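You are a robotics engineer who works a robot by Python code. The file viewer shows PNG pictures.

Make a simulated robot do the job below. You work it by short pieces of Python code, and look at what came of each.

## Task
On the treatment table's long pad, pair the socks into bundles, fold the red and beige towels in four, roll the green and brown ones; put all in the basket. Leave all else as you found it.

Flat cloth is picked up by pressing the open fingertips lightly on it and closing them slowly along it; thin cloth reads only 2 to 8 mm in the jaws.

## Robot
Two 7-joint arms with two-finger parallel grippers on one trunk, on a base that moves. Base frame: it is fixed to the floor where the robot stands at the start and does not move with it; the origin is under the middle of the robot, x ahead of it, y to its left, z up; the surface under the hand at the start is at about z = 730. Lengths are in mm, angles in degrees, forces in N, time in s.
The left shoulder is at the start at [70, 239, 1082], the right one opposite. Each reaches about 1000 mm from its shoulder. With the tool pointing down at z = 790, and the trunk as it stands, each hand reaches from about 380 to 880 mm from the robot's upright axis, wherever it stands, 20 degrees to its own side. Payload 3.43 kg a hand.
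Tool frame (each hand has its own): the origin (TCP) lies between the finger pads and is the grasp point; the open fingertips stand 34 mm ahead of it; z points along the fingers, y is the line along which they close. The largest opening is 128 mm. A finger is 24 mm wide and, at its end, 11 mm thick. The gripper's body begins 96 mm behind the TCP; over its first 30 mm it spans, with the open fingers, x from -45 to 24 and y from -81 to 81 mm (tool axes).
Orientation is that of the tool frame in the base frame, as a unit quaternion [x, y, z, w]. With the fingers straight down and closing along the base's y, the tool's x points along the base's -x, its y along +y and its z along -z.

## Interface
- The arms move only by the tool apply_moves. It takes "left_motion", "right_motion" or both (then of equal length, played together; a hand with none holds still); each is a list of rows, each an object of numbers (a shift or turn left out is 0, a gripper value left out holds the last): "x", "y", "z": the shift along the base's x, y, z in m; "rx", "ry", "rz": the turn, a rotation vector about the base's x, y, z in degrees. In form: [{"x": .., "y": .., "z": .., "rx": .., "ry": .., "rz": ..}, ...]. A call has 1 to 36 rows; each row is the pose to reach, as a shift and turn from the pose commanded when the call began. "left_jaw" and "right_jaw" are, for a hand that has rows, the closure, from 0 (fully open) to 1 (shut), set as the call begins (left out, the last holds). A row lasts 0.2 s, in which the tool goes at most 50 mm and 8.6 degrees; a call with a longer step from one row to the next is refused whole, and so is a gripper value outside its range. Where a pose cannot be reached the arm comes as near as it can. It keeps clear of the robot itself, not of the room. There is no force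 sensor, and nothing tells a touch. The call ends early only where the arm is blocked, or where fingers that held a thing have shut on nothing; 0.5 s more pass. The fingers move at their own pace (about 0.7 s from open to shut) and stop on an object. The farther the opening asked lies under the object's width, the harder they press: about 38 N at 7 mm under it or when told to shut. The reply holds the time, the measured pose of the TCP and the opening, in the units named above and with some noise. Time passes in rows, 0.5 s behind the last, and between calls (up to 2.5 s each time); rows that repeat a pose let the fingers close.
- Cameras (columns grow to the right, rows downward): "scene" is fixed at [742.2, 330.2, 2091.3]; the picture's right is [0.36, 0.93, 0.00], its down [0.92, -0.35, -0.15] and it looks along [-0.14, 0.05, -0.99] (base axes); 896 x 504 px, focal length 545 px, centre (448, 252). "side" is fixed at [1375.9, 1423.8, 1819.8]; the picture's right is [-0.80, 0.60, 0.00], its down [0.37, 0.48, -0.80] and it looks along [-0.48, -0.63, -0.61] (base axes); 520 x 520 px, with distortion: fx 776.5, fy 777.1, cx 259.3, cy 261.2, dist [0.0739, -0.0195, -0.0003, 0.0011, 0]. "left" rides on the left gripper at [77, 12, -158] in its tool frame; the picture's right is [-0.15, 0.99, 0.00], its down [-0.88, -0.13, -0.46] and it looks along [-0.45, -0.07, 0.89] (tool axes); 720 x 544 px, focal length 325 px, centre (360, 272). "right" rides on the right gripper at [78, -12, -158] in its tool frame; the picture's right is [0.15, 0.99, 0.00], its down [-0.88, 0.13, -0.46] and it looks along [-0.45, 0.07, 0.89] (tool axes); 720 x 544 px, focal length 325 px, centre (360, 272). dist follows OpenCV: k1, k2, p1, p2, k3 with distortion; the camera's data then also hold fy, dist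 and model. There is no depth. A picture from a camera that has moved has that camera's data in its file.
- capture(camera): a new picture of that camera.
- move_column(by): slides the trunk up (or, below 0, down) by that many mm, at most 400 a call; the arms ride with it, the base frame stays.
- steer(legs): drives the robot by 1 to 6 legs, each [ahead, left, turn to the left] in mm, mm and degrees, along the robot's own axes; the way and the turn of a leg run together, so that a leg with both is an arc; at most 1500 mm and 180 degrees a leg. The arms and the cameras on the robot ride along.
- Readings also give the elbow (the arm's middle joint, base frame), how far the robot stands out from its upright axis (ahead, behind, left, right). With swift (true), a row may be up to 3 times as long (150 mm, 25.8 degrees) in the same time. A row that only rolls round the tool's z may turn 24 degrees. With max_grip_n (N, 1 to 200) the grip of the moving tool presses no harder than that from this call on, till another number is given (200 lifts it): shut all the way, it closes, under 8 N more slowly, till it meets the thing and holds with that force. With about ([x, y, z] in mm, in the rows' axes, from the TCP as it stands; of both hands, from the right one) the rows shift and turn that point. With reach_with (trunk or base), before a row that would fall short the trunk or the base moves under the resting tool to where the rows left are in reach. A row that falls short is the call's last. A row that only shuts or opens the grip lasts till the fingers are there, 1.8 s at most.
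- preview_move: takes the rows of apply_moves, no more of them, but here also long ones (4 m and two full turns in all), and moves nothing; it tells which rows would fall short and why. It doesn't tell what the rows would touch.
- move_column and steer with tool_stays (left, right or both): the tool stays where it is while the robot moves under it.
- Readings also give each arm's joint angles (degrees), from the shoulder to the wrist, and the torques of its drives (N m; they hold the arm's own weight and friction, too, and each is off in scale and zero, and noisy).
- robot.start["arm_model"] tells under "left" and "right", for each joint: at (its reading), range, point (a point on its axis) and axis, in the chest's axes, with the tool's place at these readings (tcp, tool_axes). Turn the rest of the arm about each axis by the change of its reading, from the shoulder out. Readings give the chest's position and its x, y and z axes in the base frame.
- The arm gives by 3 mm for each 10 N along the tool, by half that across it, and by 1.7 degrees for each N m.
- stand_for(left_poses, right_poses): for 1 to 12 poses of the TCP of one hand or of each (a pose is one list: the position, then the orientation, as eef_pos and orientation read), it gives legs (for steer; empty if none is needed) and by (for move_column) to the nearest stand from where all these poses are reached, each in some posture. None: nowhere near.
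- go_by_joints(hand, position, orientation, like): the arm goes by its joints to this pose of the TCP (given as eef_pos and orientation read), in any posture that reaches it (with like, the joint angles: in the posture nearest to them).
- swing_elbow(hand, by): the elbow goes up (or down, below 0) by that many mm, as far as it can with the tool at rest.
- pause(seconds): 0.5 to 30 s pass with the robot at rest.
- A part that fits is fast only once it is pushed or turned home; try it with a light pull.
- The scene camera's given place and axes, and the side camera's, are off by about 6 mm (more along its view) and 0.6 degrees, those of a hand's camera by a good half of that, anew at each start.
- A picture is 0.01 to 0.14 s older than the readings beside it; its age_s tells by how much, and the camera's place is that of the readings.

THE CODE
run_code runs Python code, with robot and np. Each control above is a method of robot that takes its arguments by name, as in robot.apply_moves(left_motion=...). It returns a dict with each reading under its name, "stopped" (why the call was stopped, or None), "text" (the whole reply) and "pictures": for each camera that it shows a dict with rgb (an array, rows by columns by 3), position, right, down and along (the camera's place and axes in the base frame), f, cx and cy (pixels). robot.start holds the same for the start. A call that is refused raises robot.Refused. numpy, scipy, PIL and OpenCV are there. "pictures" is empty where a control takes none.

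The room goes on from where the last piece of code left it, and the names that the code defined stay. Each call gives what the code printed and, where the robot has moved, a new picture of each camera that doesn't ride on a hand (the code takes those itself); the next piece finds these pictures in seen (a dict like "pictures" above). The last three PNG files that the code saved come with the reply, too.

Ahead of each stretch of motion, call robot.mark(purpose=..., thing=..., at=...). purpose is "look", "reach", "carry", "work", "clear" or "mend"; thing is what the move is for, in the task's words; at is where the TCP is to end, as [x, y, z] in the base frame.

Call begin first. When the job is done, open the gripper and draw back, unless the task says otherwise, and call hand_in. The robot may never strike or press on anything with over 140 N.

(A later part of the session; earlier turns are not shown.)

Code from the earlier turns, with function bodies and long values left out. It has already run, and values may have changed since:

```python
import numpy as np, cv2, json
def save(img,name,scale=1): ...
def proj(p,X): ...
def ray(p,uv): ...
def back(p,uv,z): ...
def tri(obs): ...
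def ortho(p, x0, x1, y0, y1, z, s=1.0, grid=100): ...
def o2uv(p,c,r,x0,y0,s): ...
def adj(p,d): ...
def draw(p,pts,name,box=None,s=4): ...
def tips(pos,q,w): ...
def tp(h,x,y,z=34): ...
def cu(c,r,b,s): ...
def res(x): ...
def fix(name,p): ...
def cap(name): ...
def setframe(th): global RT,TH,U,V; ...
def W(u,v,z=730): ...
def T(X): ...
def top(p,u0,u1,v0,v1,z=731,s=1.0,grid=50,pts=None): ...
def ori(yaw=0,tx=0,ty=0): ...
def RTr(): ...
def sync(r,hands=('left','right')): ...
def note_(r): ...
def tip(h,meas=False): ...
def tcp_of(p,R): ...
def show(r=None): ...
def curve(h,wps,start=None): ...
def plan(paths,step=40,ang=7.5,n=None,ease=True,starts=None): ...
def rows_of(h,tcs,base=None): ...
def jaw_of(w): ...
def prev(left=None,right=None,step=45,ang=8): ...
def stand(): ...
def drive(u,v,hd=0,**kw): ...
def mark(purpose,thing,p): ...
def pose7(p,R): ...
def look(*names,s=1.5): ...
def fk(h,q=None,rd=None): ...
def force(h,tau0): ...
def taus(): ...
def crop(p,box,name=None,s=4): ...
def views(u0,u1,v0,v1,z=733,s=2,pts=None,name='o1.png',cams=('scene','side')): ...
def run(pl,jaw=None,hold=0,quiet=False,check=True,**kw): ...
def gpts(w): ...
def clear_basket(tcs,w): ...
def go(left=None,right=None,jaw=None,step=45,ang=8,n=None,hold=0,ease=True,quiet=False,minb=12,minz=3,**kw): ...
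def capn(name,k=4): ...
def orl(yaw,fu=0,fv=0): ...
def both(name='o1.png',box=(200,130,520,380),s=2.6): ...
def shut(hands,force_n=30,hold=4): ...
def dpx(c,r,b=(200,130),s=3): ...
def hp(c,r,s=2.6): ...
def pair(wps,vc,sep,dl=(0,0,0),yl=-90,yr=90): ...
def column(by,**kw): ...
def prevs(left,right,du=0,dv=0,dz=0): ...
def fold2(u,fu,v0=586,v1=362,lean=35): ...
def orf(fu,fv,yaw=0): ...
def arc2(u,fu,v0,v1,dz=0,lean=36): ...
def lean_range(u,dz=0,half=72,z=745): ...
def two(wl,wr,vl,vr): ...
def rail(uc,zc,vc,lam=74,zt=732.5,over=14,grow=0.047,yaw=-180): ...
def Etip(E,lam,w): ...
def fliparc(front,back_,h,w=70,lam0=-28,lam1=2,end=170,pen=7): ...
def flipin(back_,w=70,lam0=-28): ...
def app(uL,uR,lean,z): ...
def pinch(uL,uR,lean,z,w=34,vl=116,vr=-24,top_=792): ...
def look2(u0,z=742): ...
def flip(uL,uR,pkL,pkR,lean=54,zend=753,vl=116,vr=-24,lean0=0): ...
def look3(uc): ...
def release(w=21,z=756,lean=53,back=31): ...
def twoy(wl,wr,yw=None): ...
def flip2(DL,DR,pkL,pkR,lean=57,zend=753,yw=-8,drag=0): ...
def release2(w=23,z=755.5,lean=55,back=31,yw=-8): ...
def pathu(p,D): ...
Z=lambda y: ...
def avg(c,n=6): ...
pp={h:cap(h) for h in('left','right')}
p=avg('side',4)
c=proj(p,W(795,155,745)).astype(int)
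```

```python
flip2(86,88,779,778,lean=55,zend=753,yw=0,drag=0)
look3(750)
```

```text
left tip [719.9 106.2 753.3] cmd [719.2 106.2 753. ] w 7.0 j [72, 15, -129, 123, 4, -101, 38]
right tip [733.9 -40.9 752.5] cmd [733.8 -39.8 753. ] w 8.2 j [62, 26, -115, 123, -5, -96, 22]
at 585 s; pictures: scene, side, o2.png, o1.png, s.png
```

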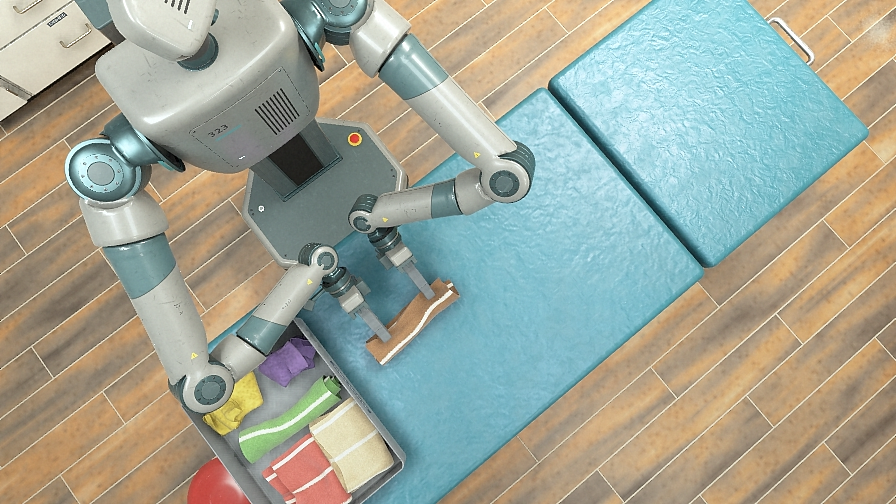

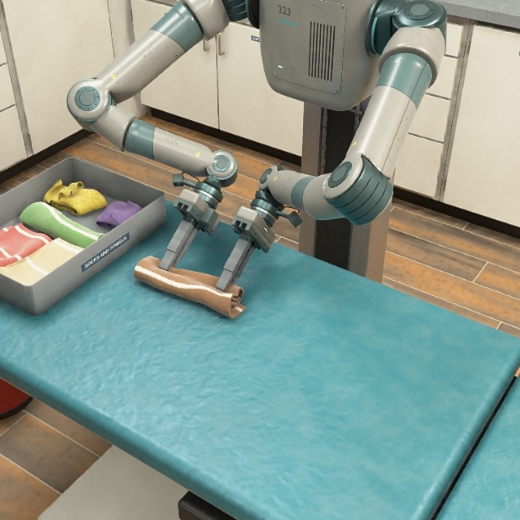

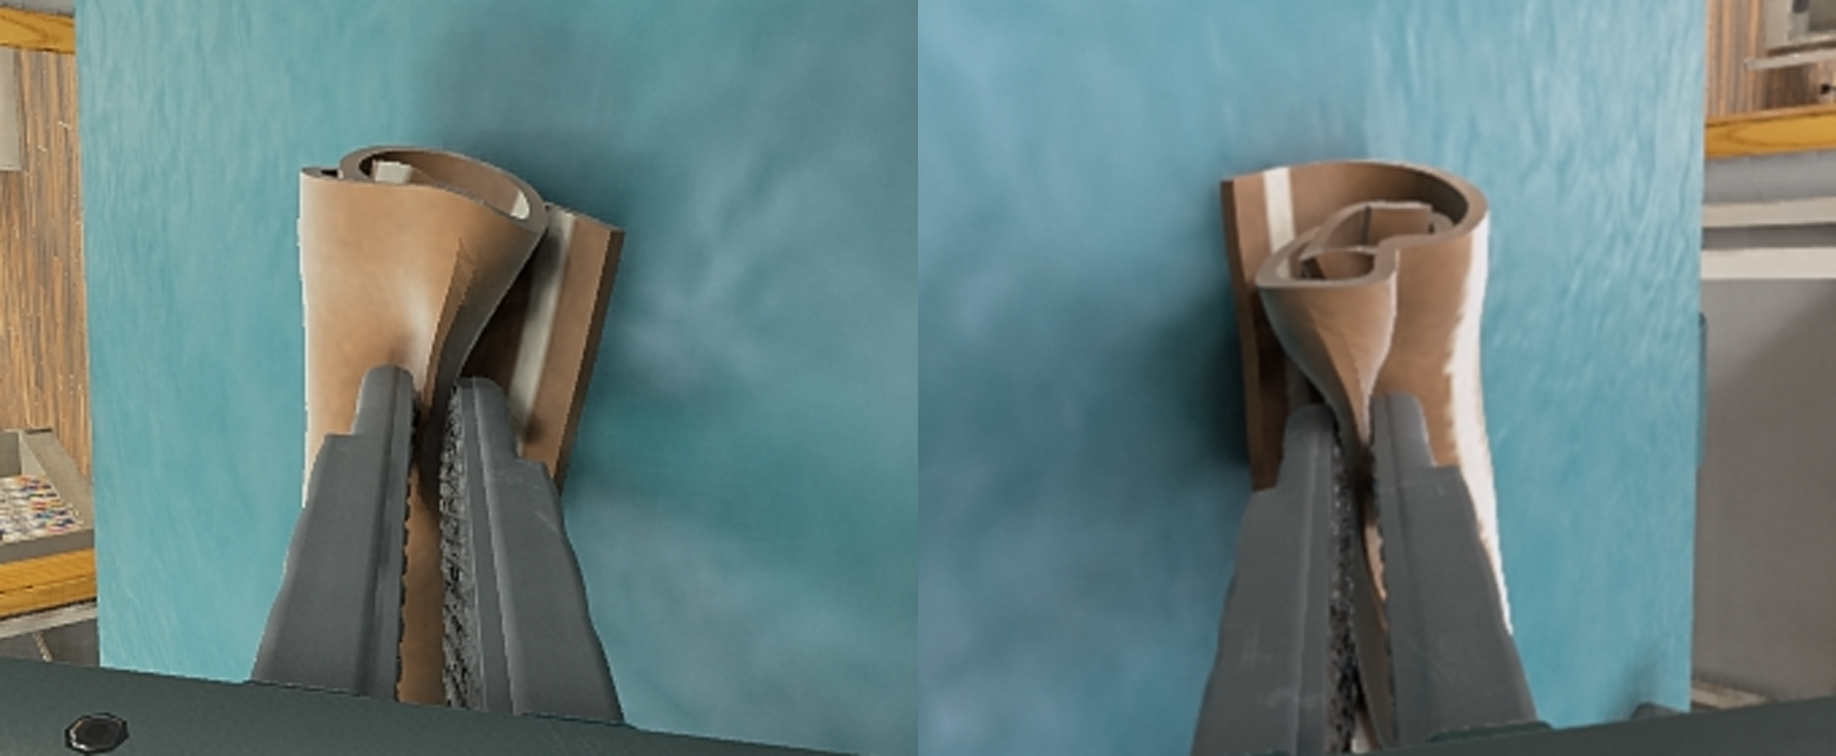

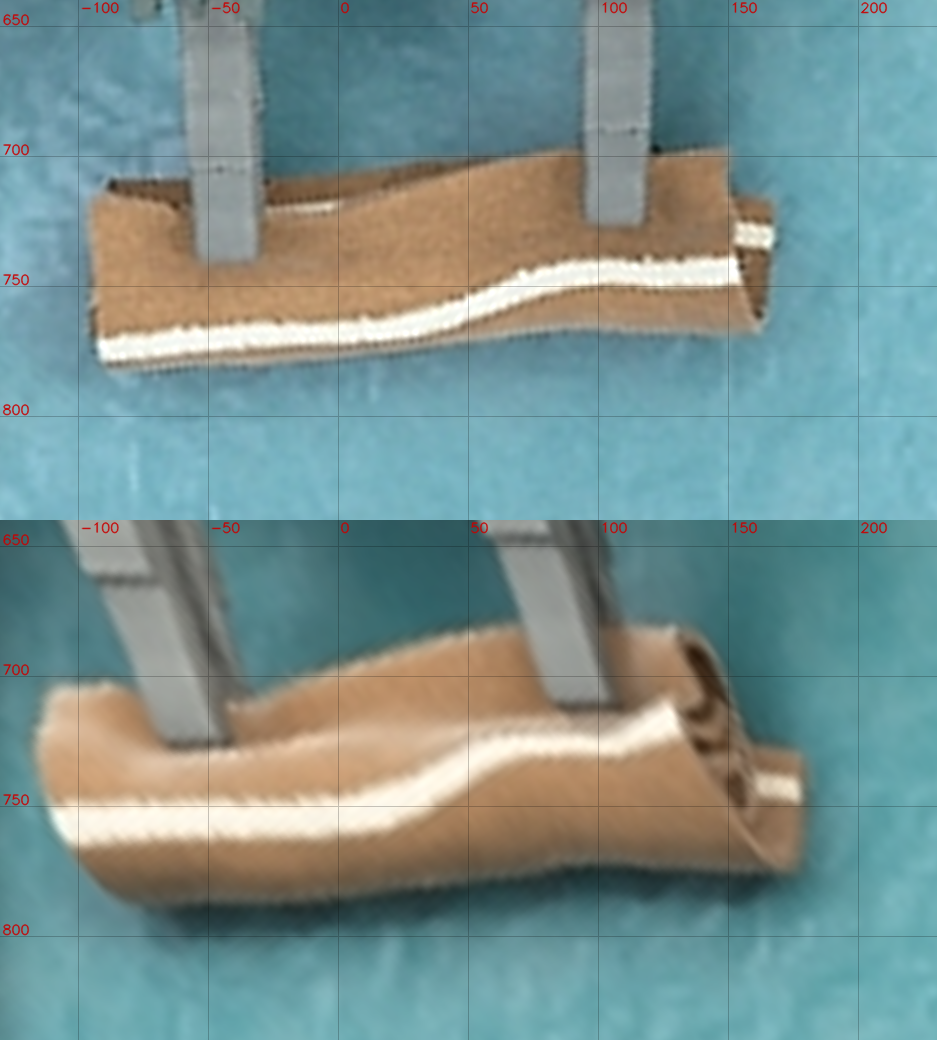

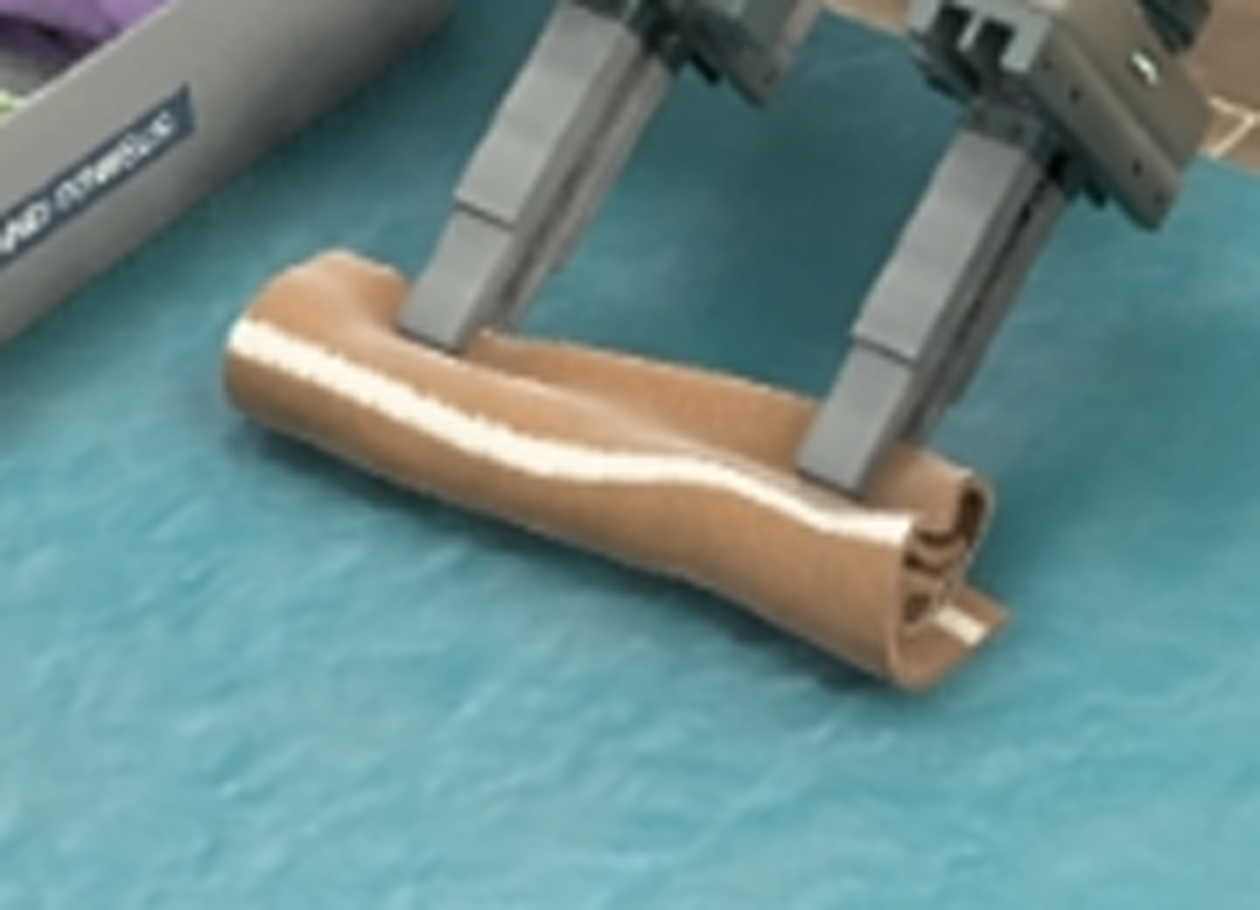

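```python
mark('work','brown towel',(713,33,752))
go(**twoy([(712,106.2,752,56)],[(714,-39.8,752,56)],0),step=10)
look3(745)
save(np.hstack([crop(cap(h),(200,90,520,340),s=2.6) for h in('right','left')]),'o0.png')
release2(w=25,z=755,lean=54,back=34,yw=0)
look3(745)
```

```text
left tip [712.3 106.7 752.1] cmd [712.  106.2 752. ] w 7.0 j [71, 15, -129, 123, 3, -103, 39]
right tip [713.9 -41.4 751.3] cmd [714.  -39.8 752. ] w 8.2 j [60, 26, -116, 125, -8, -100, 22]
left tip [678.7 106.6 757.5] cmd [678.  106.2 757. ] w 25.0 j [71, 16, -126, 129, 9, -103, 37]
right tip [679.2 -41.3 756.9] cmd [680.  -39.8 757. ] w 25.4 j [60, 26, -114, 130, 0, -102, 21]
at 588 s; pictures: scene, side, o2.png, o1.png, s.png
```

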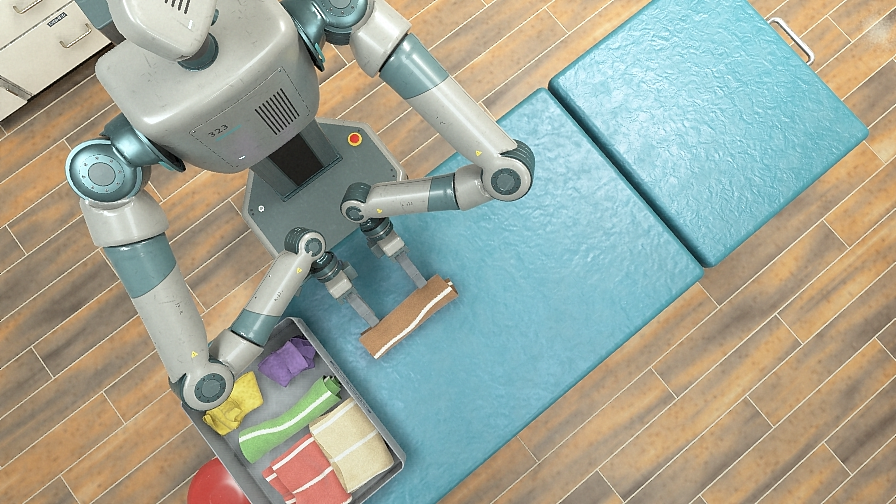

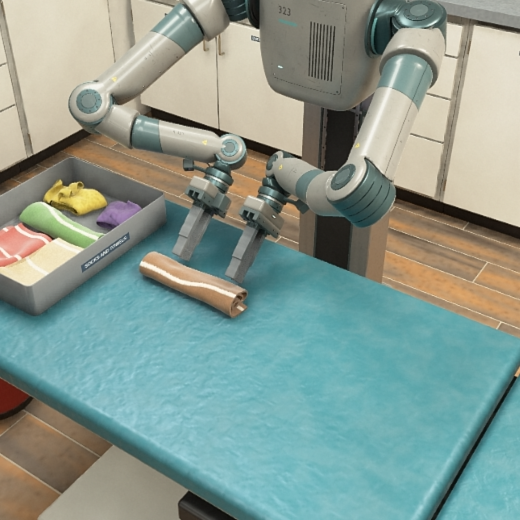

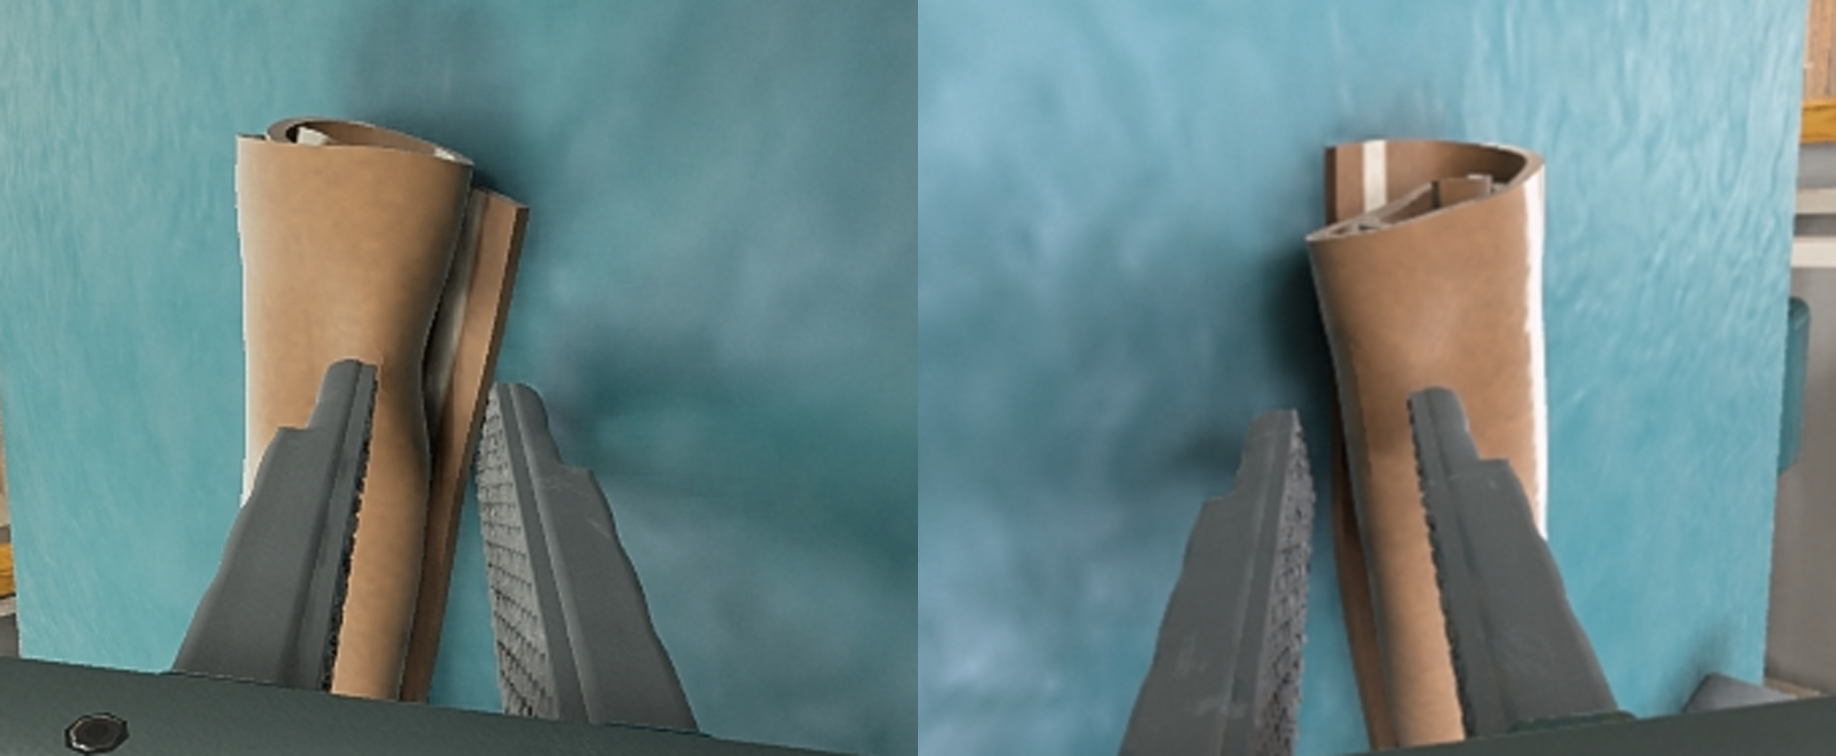

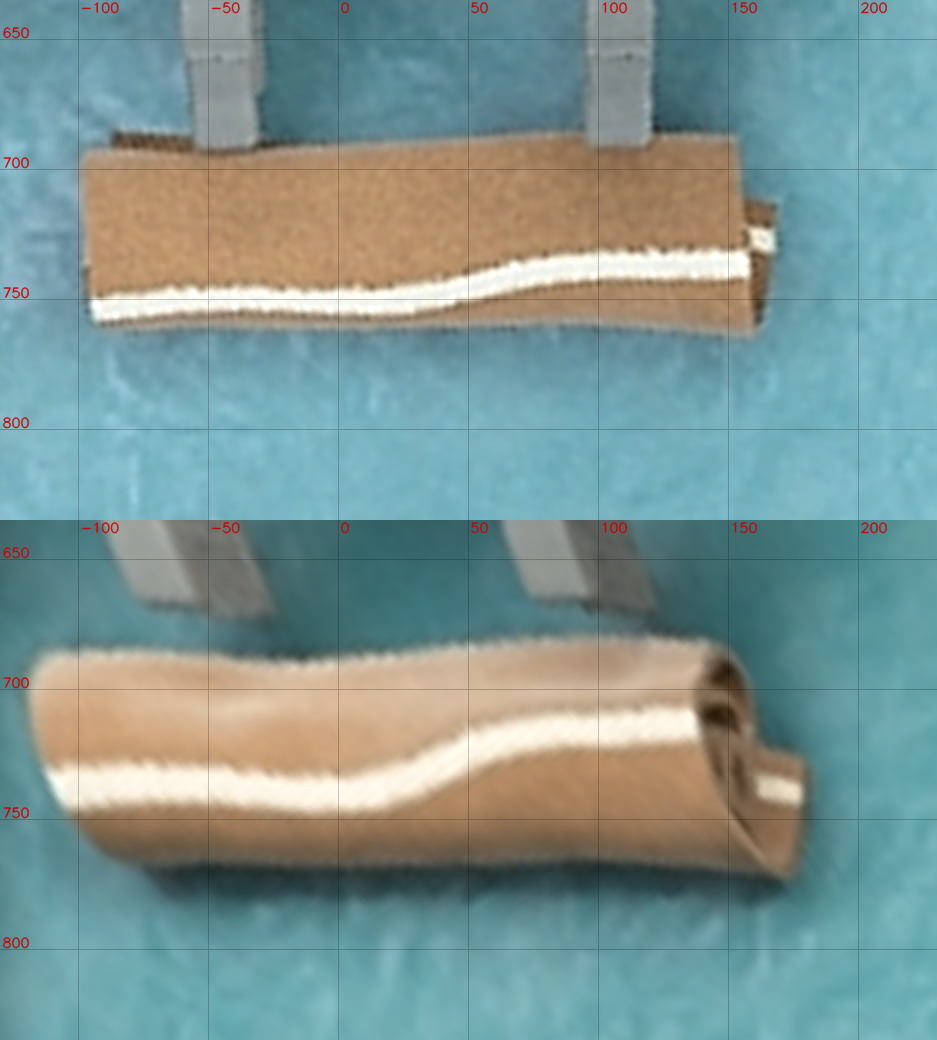

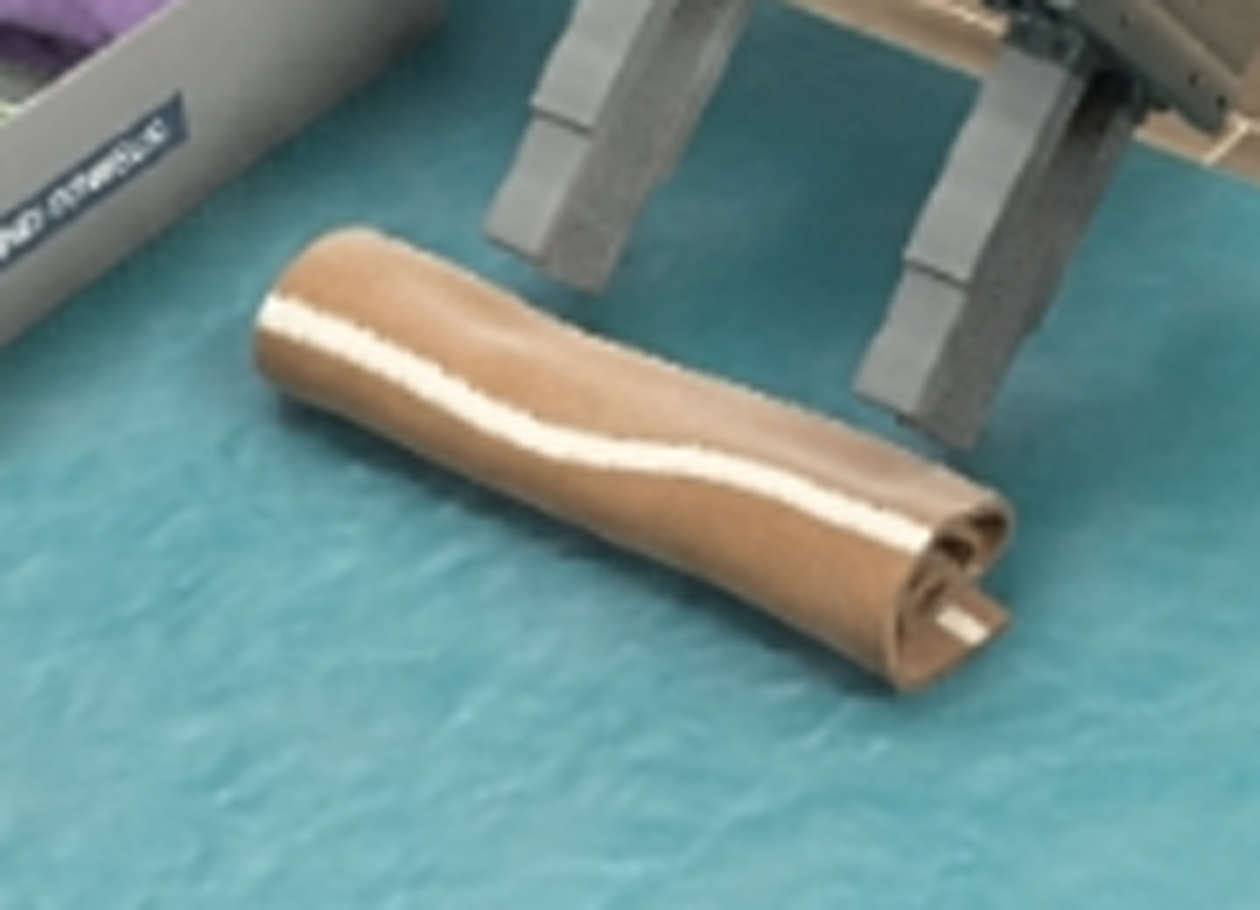

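```python
ps=avg('scene',4); pd=avg('side',4)
save(np.hstack([top(ps,530,1010,-520,-150,750,2.4),top(pd,530,1010,-520,-150,750,2.4)]),'o1.png')
c=proj(pd,W(740,-335,760)).astype(int); save(crop(pd,(0,c[1]-75,180,c[1]+90),s=6),'s.png')
```

```text
at 588 s; pictures: o1.png, s.png
```

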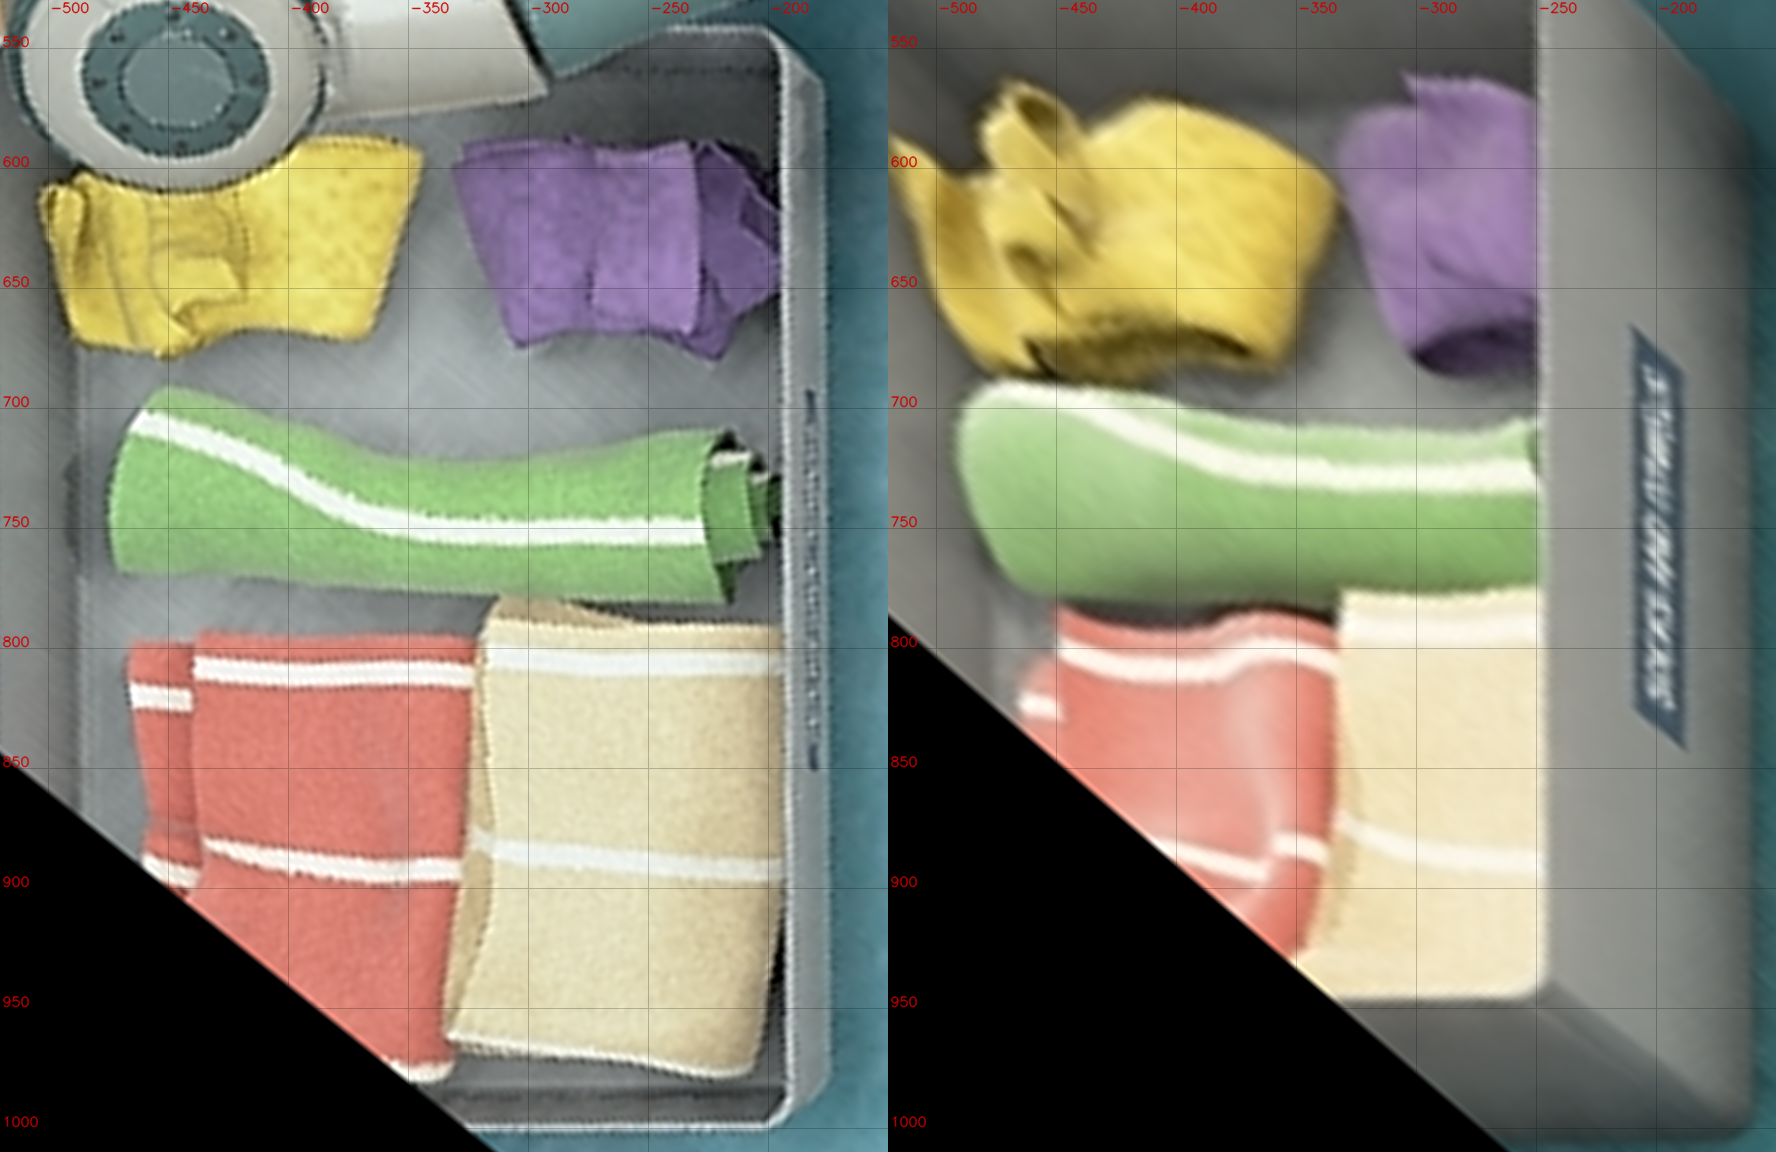

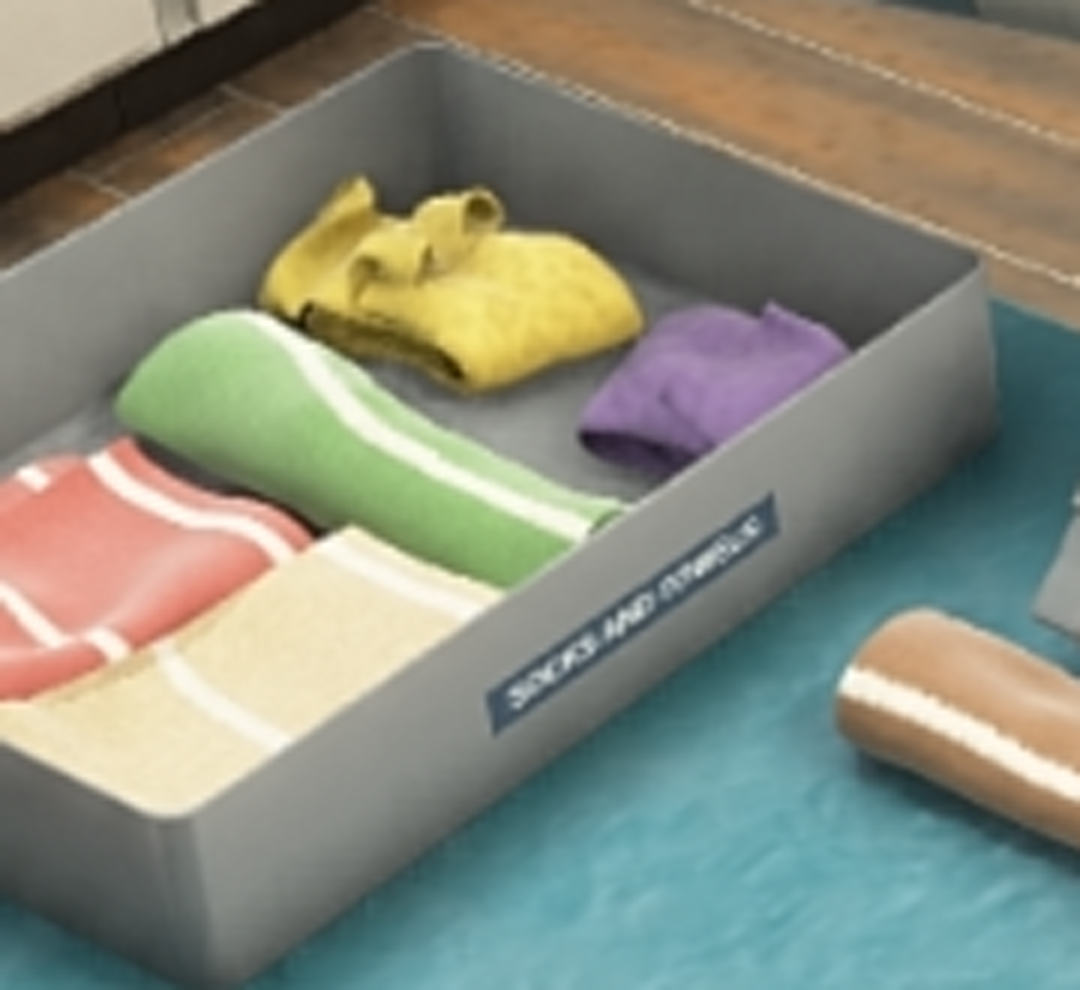

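```python
mark('reach','brown towel',(725,31,790))
go(left=[((668,112,775),orl(-90,46)),((650,175,825),orl(-90,36))],right=[((672,-37,775),orl(90,46)),((678,-18,812),orl(90,34))],step=40,quiet=True)
go(left=[((615,260,900),orl(-90,24)),((570,330,960),orl(-90,15))],right=[((708,16,818),orl(90,14)),((725,31,792),orl(90,1))],step=45,jaw={'left':100,'right':95})
p=cap('right')
save(top(p,640,820,-130,200,748,4,25),'o1.png')
p=cap('side'); c=proj(p,W(730,40,745)).astype(int); save(crop(p,(c[0]-90,c[1]-70,c[0]+90,c[1]+60),s=7),'s.png')
```

```text
Traceback (most recent call last):
  File "code197", line 3, in <module>
    go(left=[((615,260,900),orl(-90,24)),((570,330,960),orl(-90,15))],right=[((708,16,818),orl(90,14)),((725,31,792),orl(90,1))],step=45,jaw={'left':100,'right':95})
    ~~^^^^^^^^^^^^^^^^^^^^^^^^^^^^^^^^^^^^^^^^^^^^^^^^^^^^^^^^^^^^^^^^^^^^^^^^^^^^^^^^^^^^^^^^^^^^^^^^^^^^^^^^^^^^^^^^^^^^^^^^^^^^^^^^^^^^^^^^^^^^^^^^^^^^^^^^^^^^^^^
  File "code29", line 37, in go
    return run(pl,jaw,hold,quiet,**kw)
  File "code17", line 10, in run
    if 'every row is in reach' not in t: raise RuntimeError('not moved: %d rows; '%n+t)
                                         ^^^^^^^^^^^^^^^^^^^^^^^^^^^^^^^^^^^^^^^^^^^^^^
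RuntimeError: not moved: 6 rows; left hand would fall short: row 1, 2, 3, 4, 5, 6 (row 1: joint 4 at its end (1 is at the shoulder); short by 14.0 mm and 1.0 degrees; the last pose is in reach with the trunk moved by -200.0 mm; with reach_with the robot looks for a place from which the rows are in reach)
at 589 s; pictures: scene, side
```

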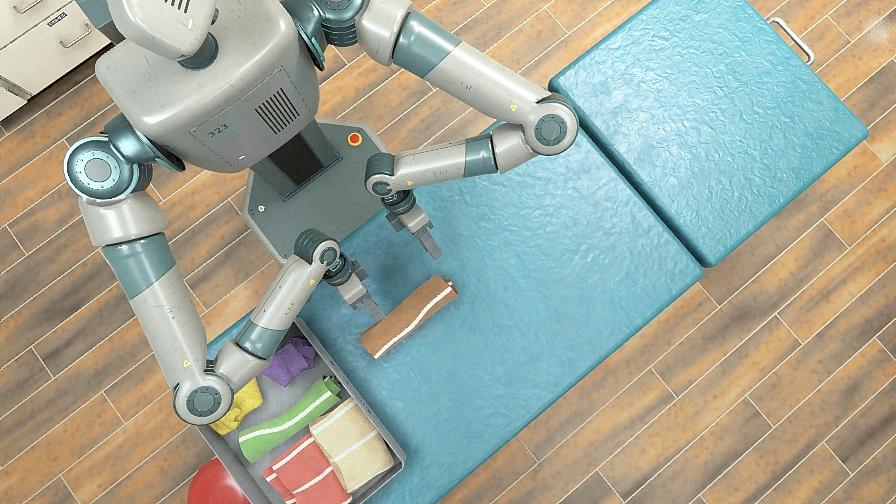

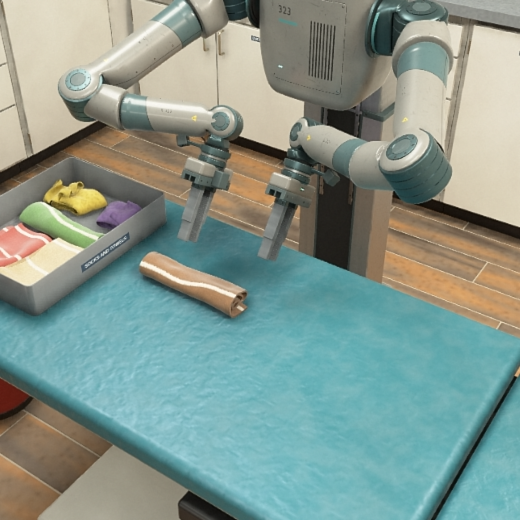

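```python
mark('reach','brown towel',(725,31,792))
go(left=[((668,265,870),orl(-90,17)),((665,370,915),orl(-90,2))],right=[((708,16,818),orl(90,15)),((725,31,792),orl(90,1))],step=45,jaw={'left':100,'right':95})
p=cap('right')
save(top(p,640,820,-130,200,748,4,25),'o1.png')
p=cap('side'); c=proj(p,W(730,40,745)).astype(int); save(crop(p,(c[0]-90,c[1]-70,c[0]+90,c[1]+60),s=7),'s.png')
```

```text
left tip [666.  369.8 914.9] cmd [665. 370. 915.] w 100.2 j [109, 61, -118, 126, 89, -74, -26]
right tip [725.1  29.8 791.5] cmd [725.  31. 792.] w 95.5 j [71, 18, -87, 101, 70, -90, -9]
at 592 s; pictures: scene, side, o1.png, s.png
```

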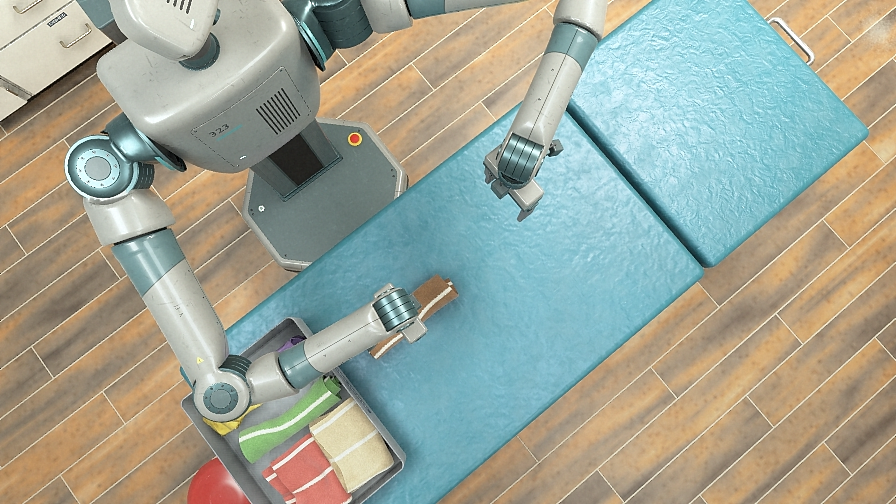

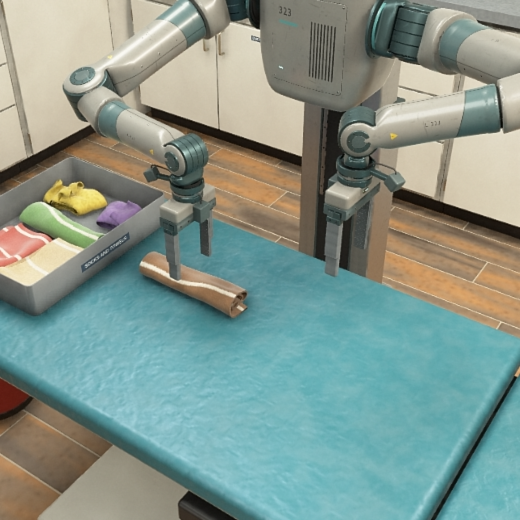

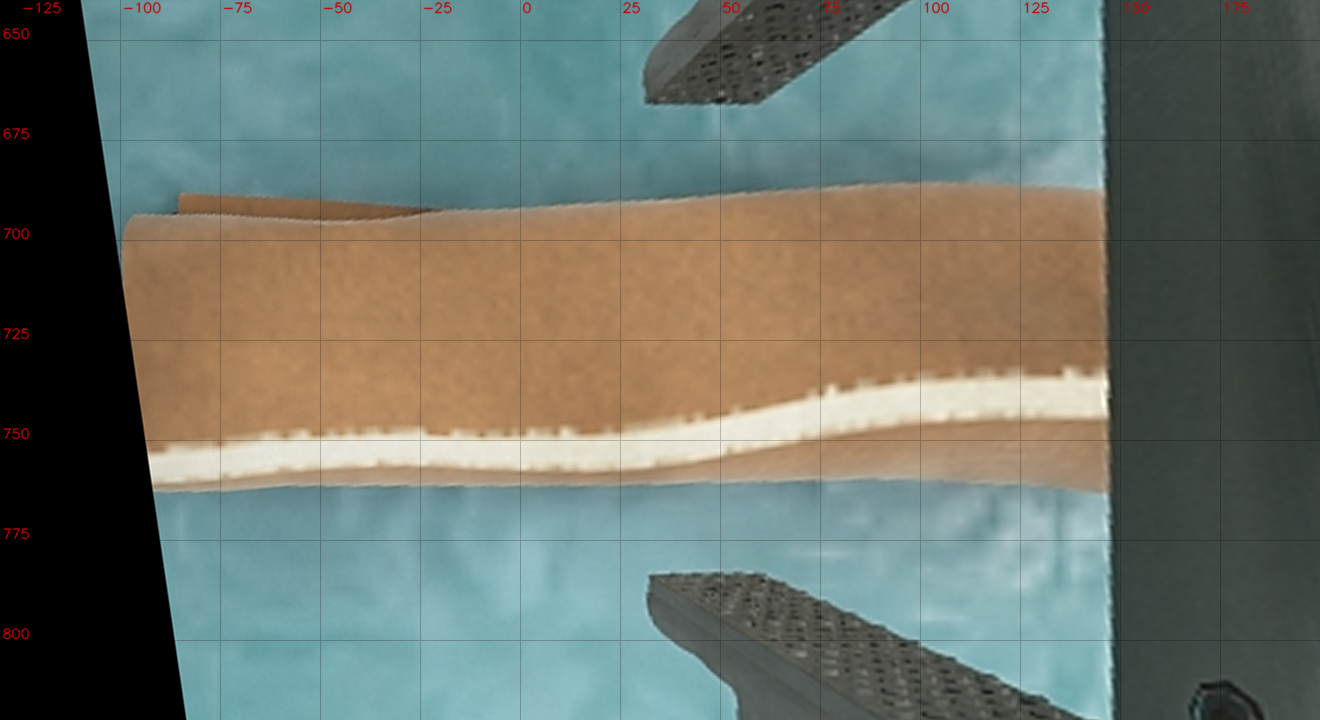

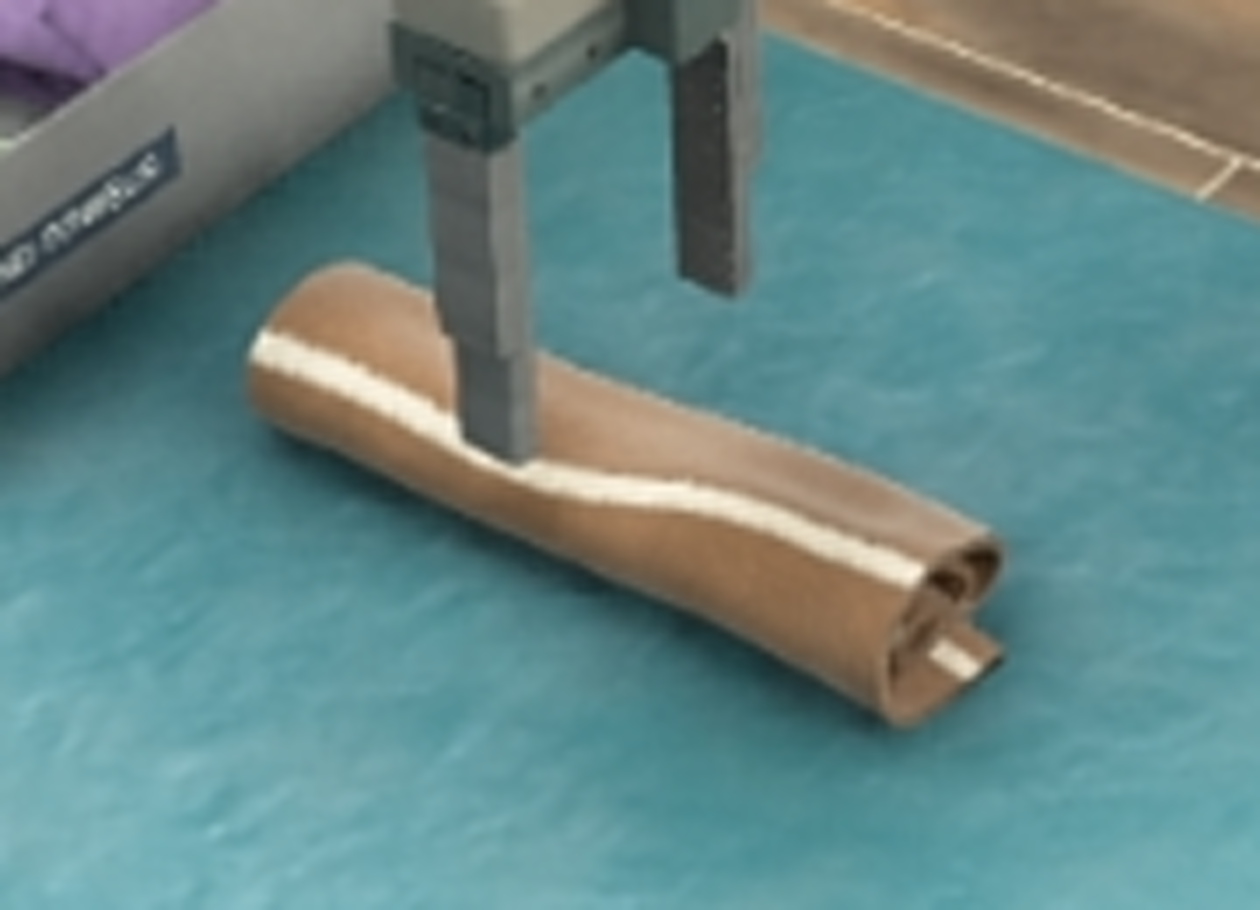

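```python
mark('reach','brown towel',(712,31,733.5))
go(right=[((715,31,775),orl(90,1)),((712,31,750),orl(90,1)),((712,31,733.5),orl(90,1))],step=22,jaw={'right':110},minz=-2,quiet=True)
go(right=[((712,31,733.5),orl(90,1))],n=1,hold=5,jaw={'right':24},max_grip_n=6,minz=-2)
p=cap('right')
save(crop(p,(200,60,560,400),s=2.8),'o1.png')
p=cap('side'); c=proj(p,W(730,40,745)).astype(int); save(crop(p,(c[0]-90,c[1]-70,c[0]+90,c[1]+60),s=7),'s.png')
```

```text
left tip [666.  369.8 914.9] cmd [665. 370. 915.] w 100.2 j [109, 61, -118, 126, 89, -74, -26]
right tip [711.9  29.4 732.9] cmd [712.   31.  733.5] w 32.8 j [66, 18, -90, 99, 65, -86, -9]
at 599 s; pictures: scene, side, o1.png, s.png
```

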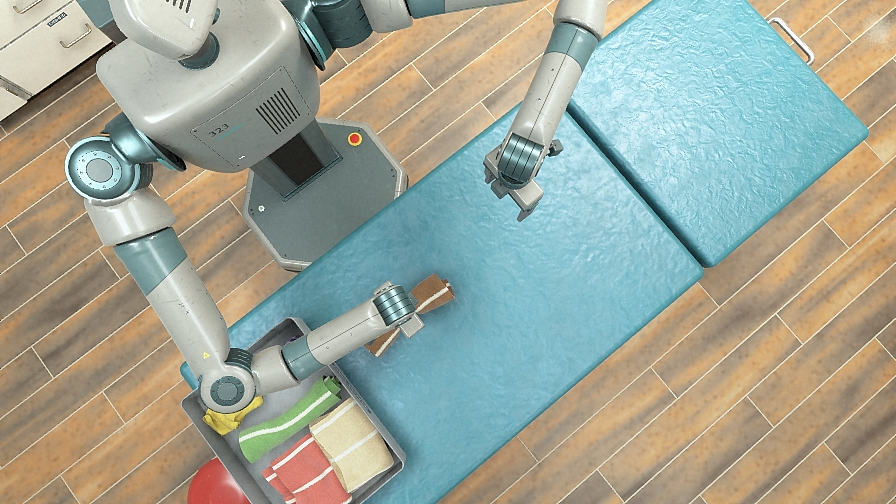

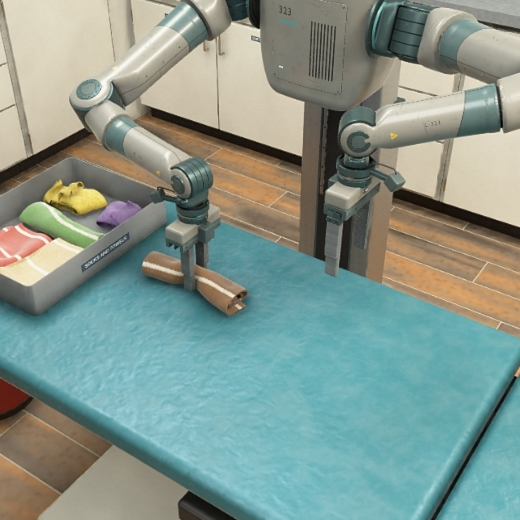

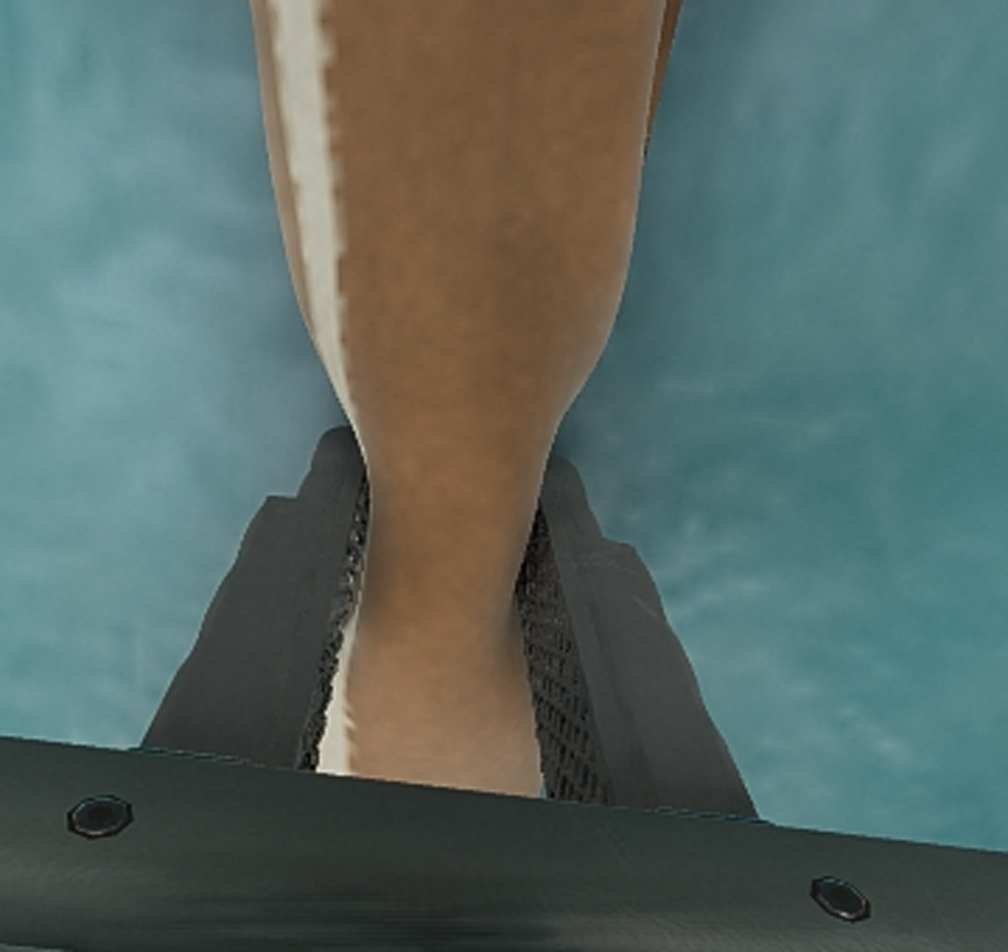

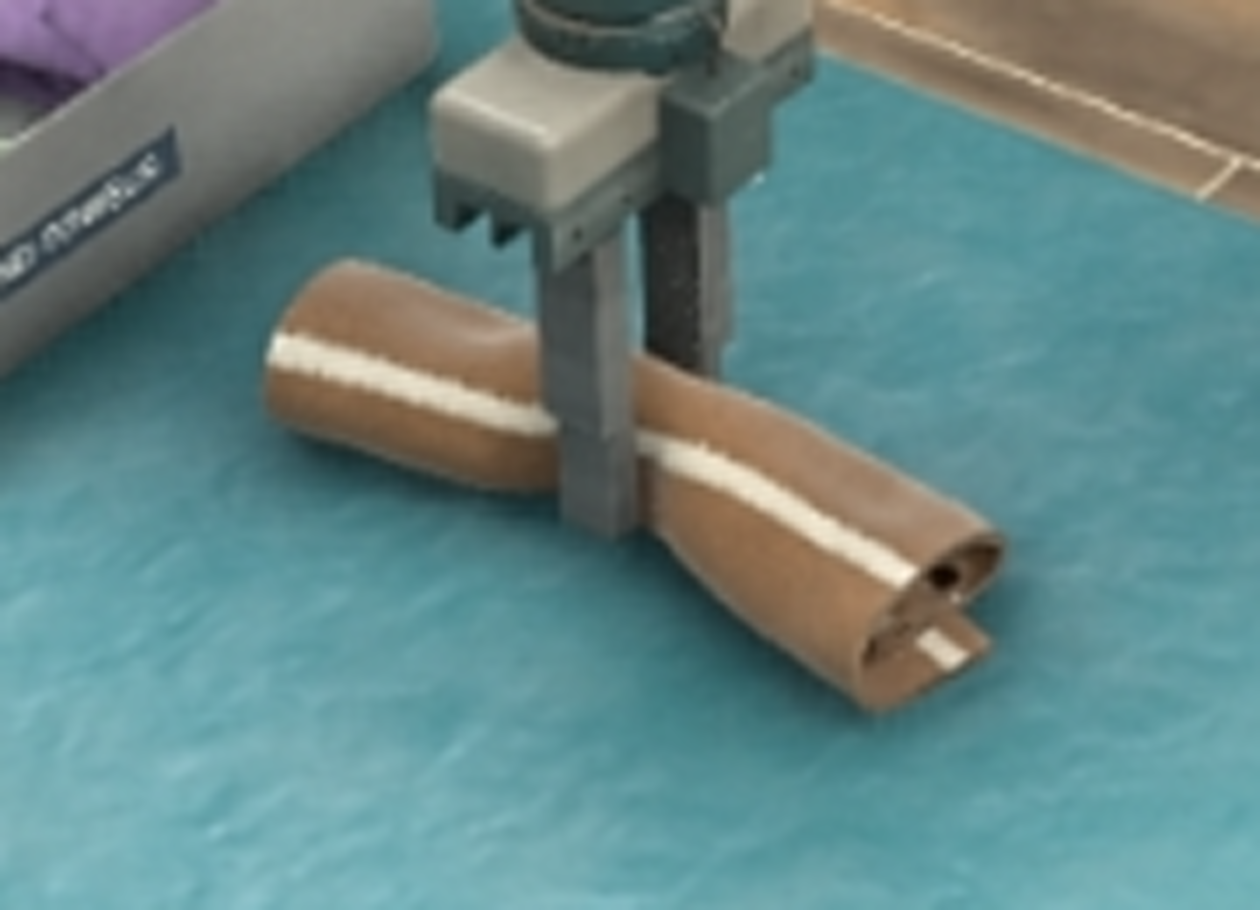

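```python
mark('carry','brown towel',(684,-337,750))
go(right=[((711,31,780),orl(90,1)),((705,22,860),orl(90,1)),((695,-15,915),orl(90,1))],step=32,minz=-2)
p=cap('right')
save(crop(p,(160,0,560,400),s=2.4),'o1.png')
p=cap('side'); c=proj(p,W(695,-15,905)).astype(int); save(crop(p,(c[0]-90,c[1]-70,c[0]+90,c[1]+70),s=7),'s.png')
p=cap('left'); save(p['rgb'],'o2.png')
```

```text
left tip [666.  369.7 915. ] cmd [665. 370. 915.] w 100.2 j [109, 61, -118, 126, 89, -74, -26]
right tip [694.8 -15.9 914.5] cmd [695. -15. 915.] w 29.2 j [79, 25, -81, 114, 82, -98, -3]
at 602 s; pictures: scene, side, o1.png, s.png, o2.png
```

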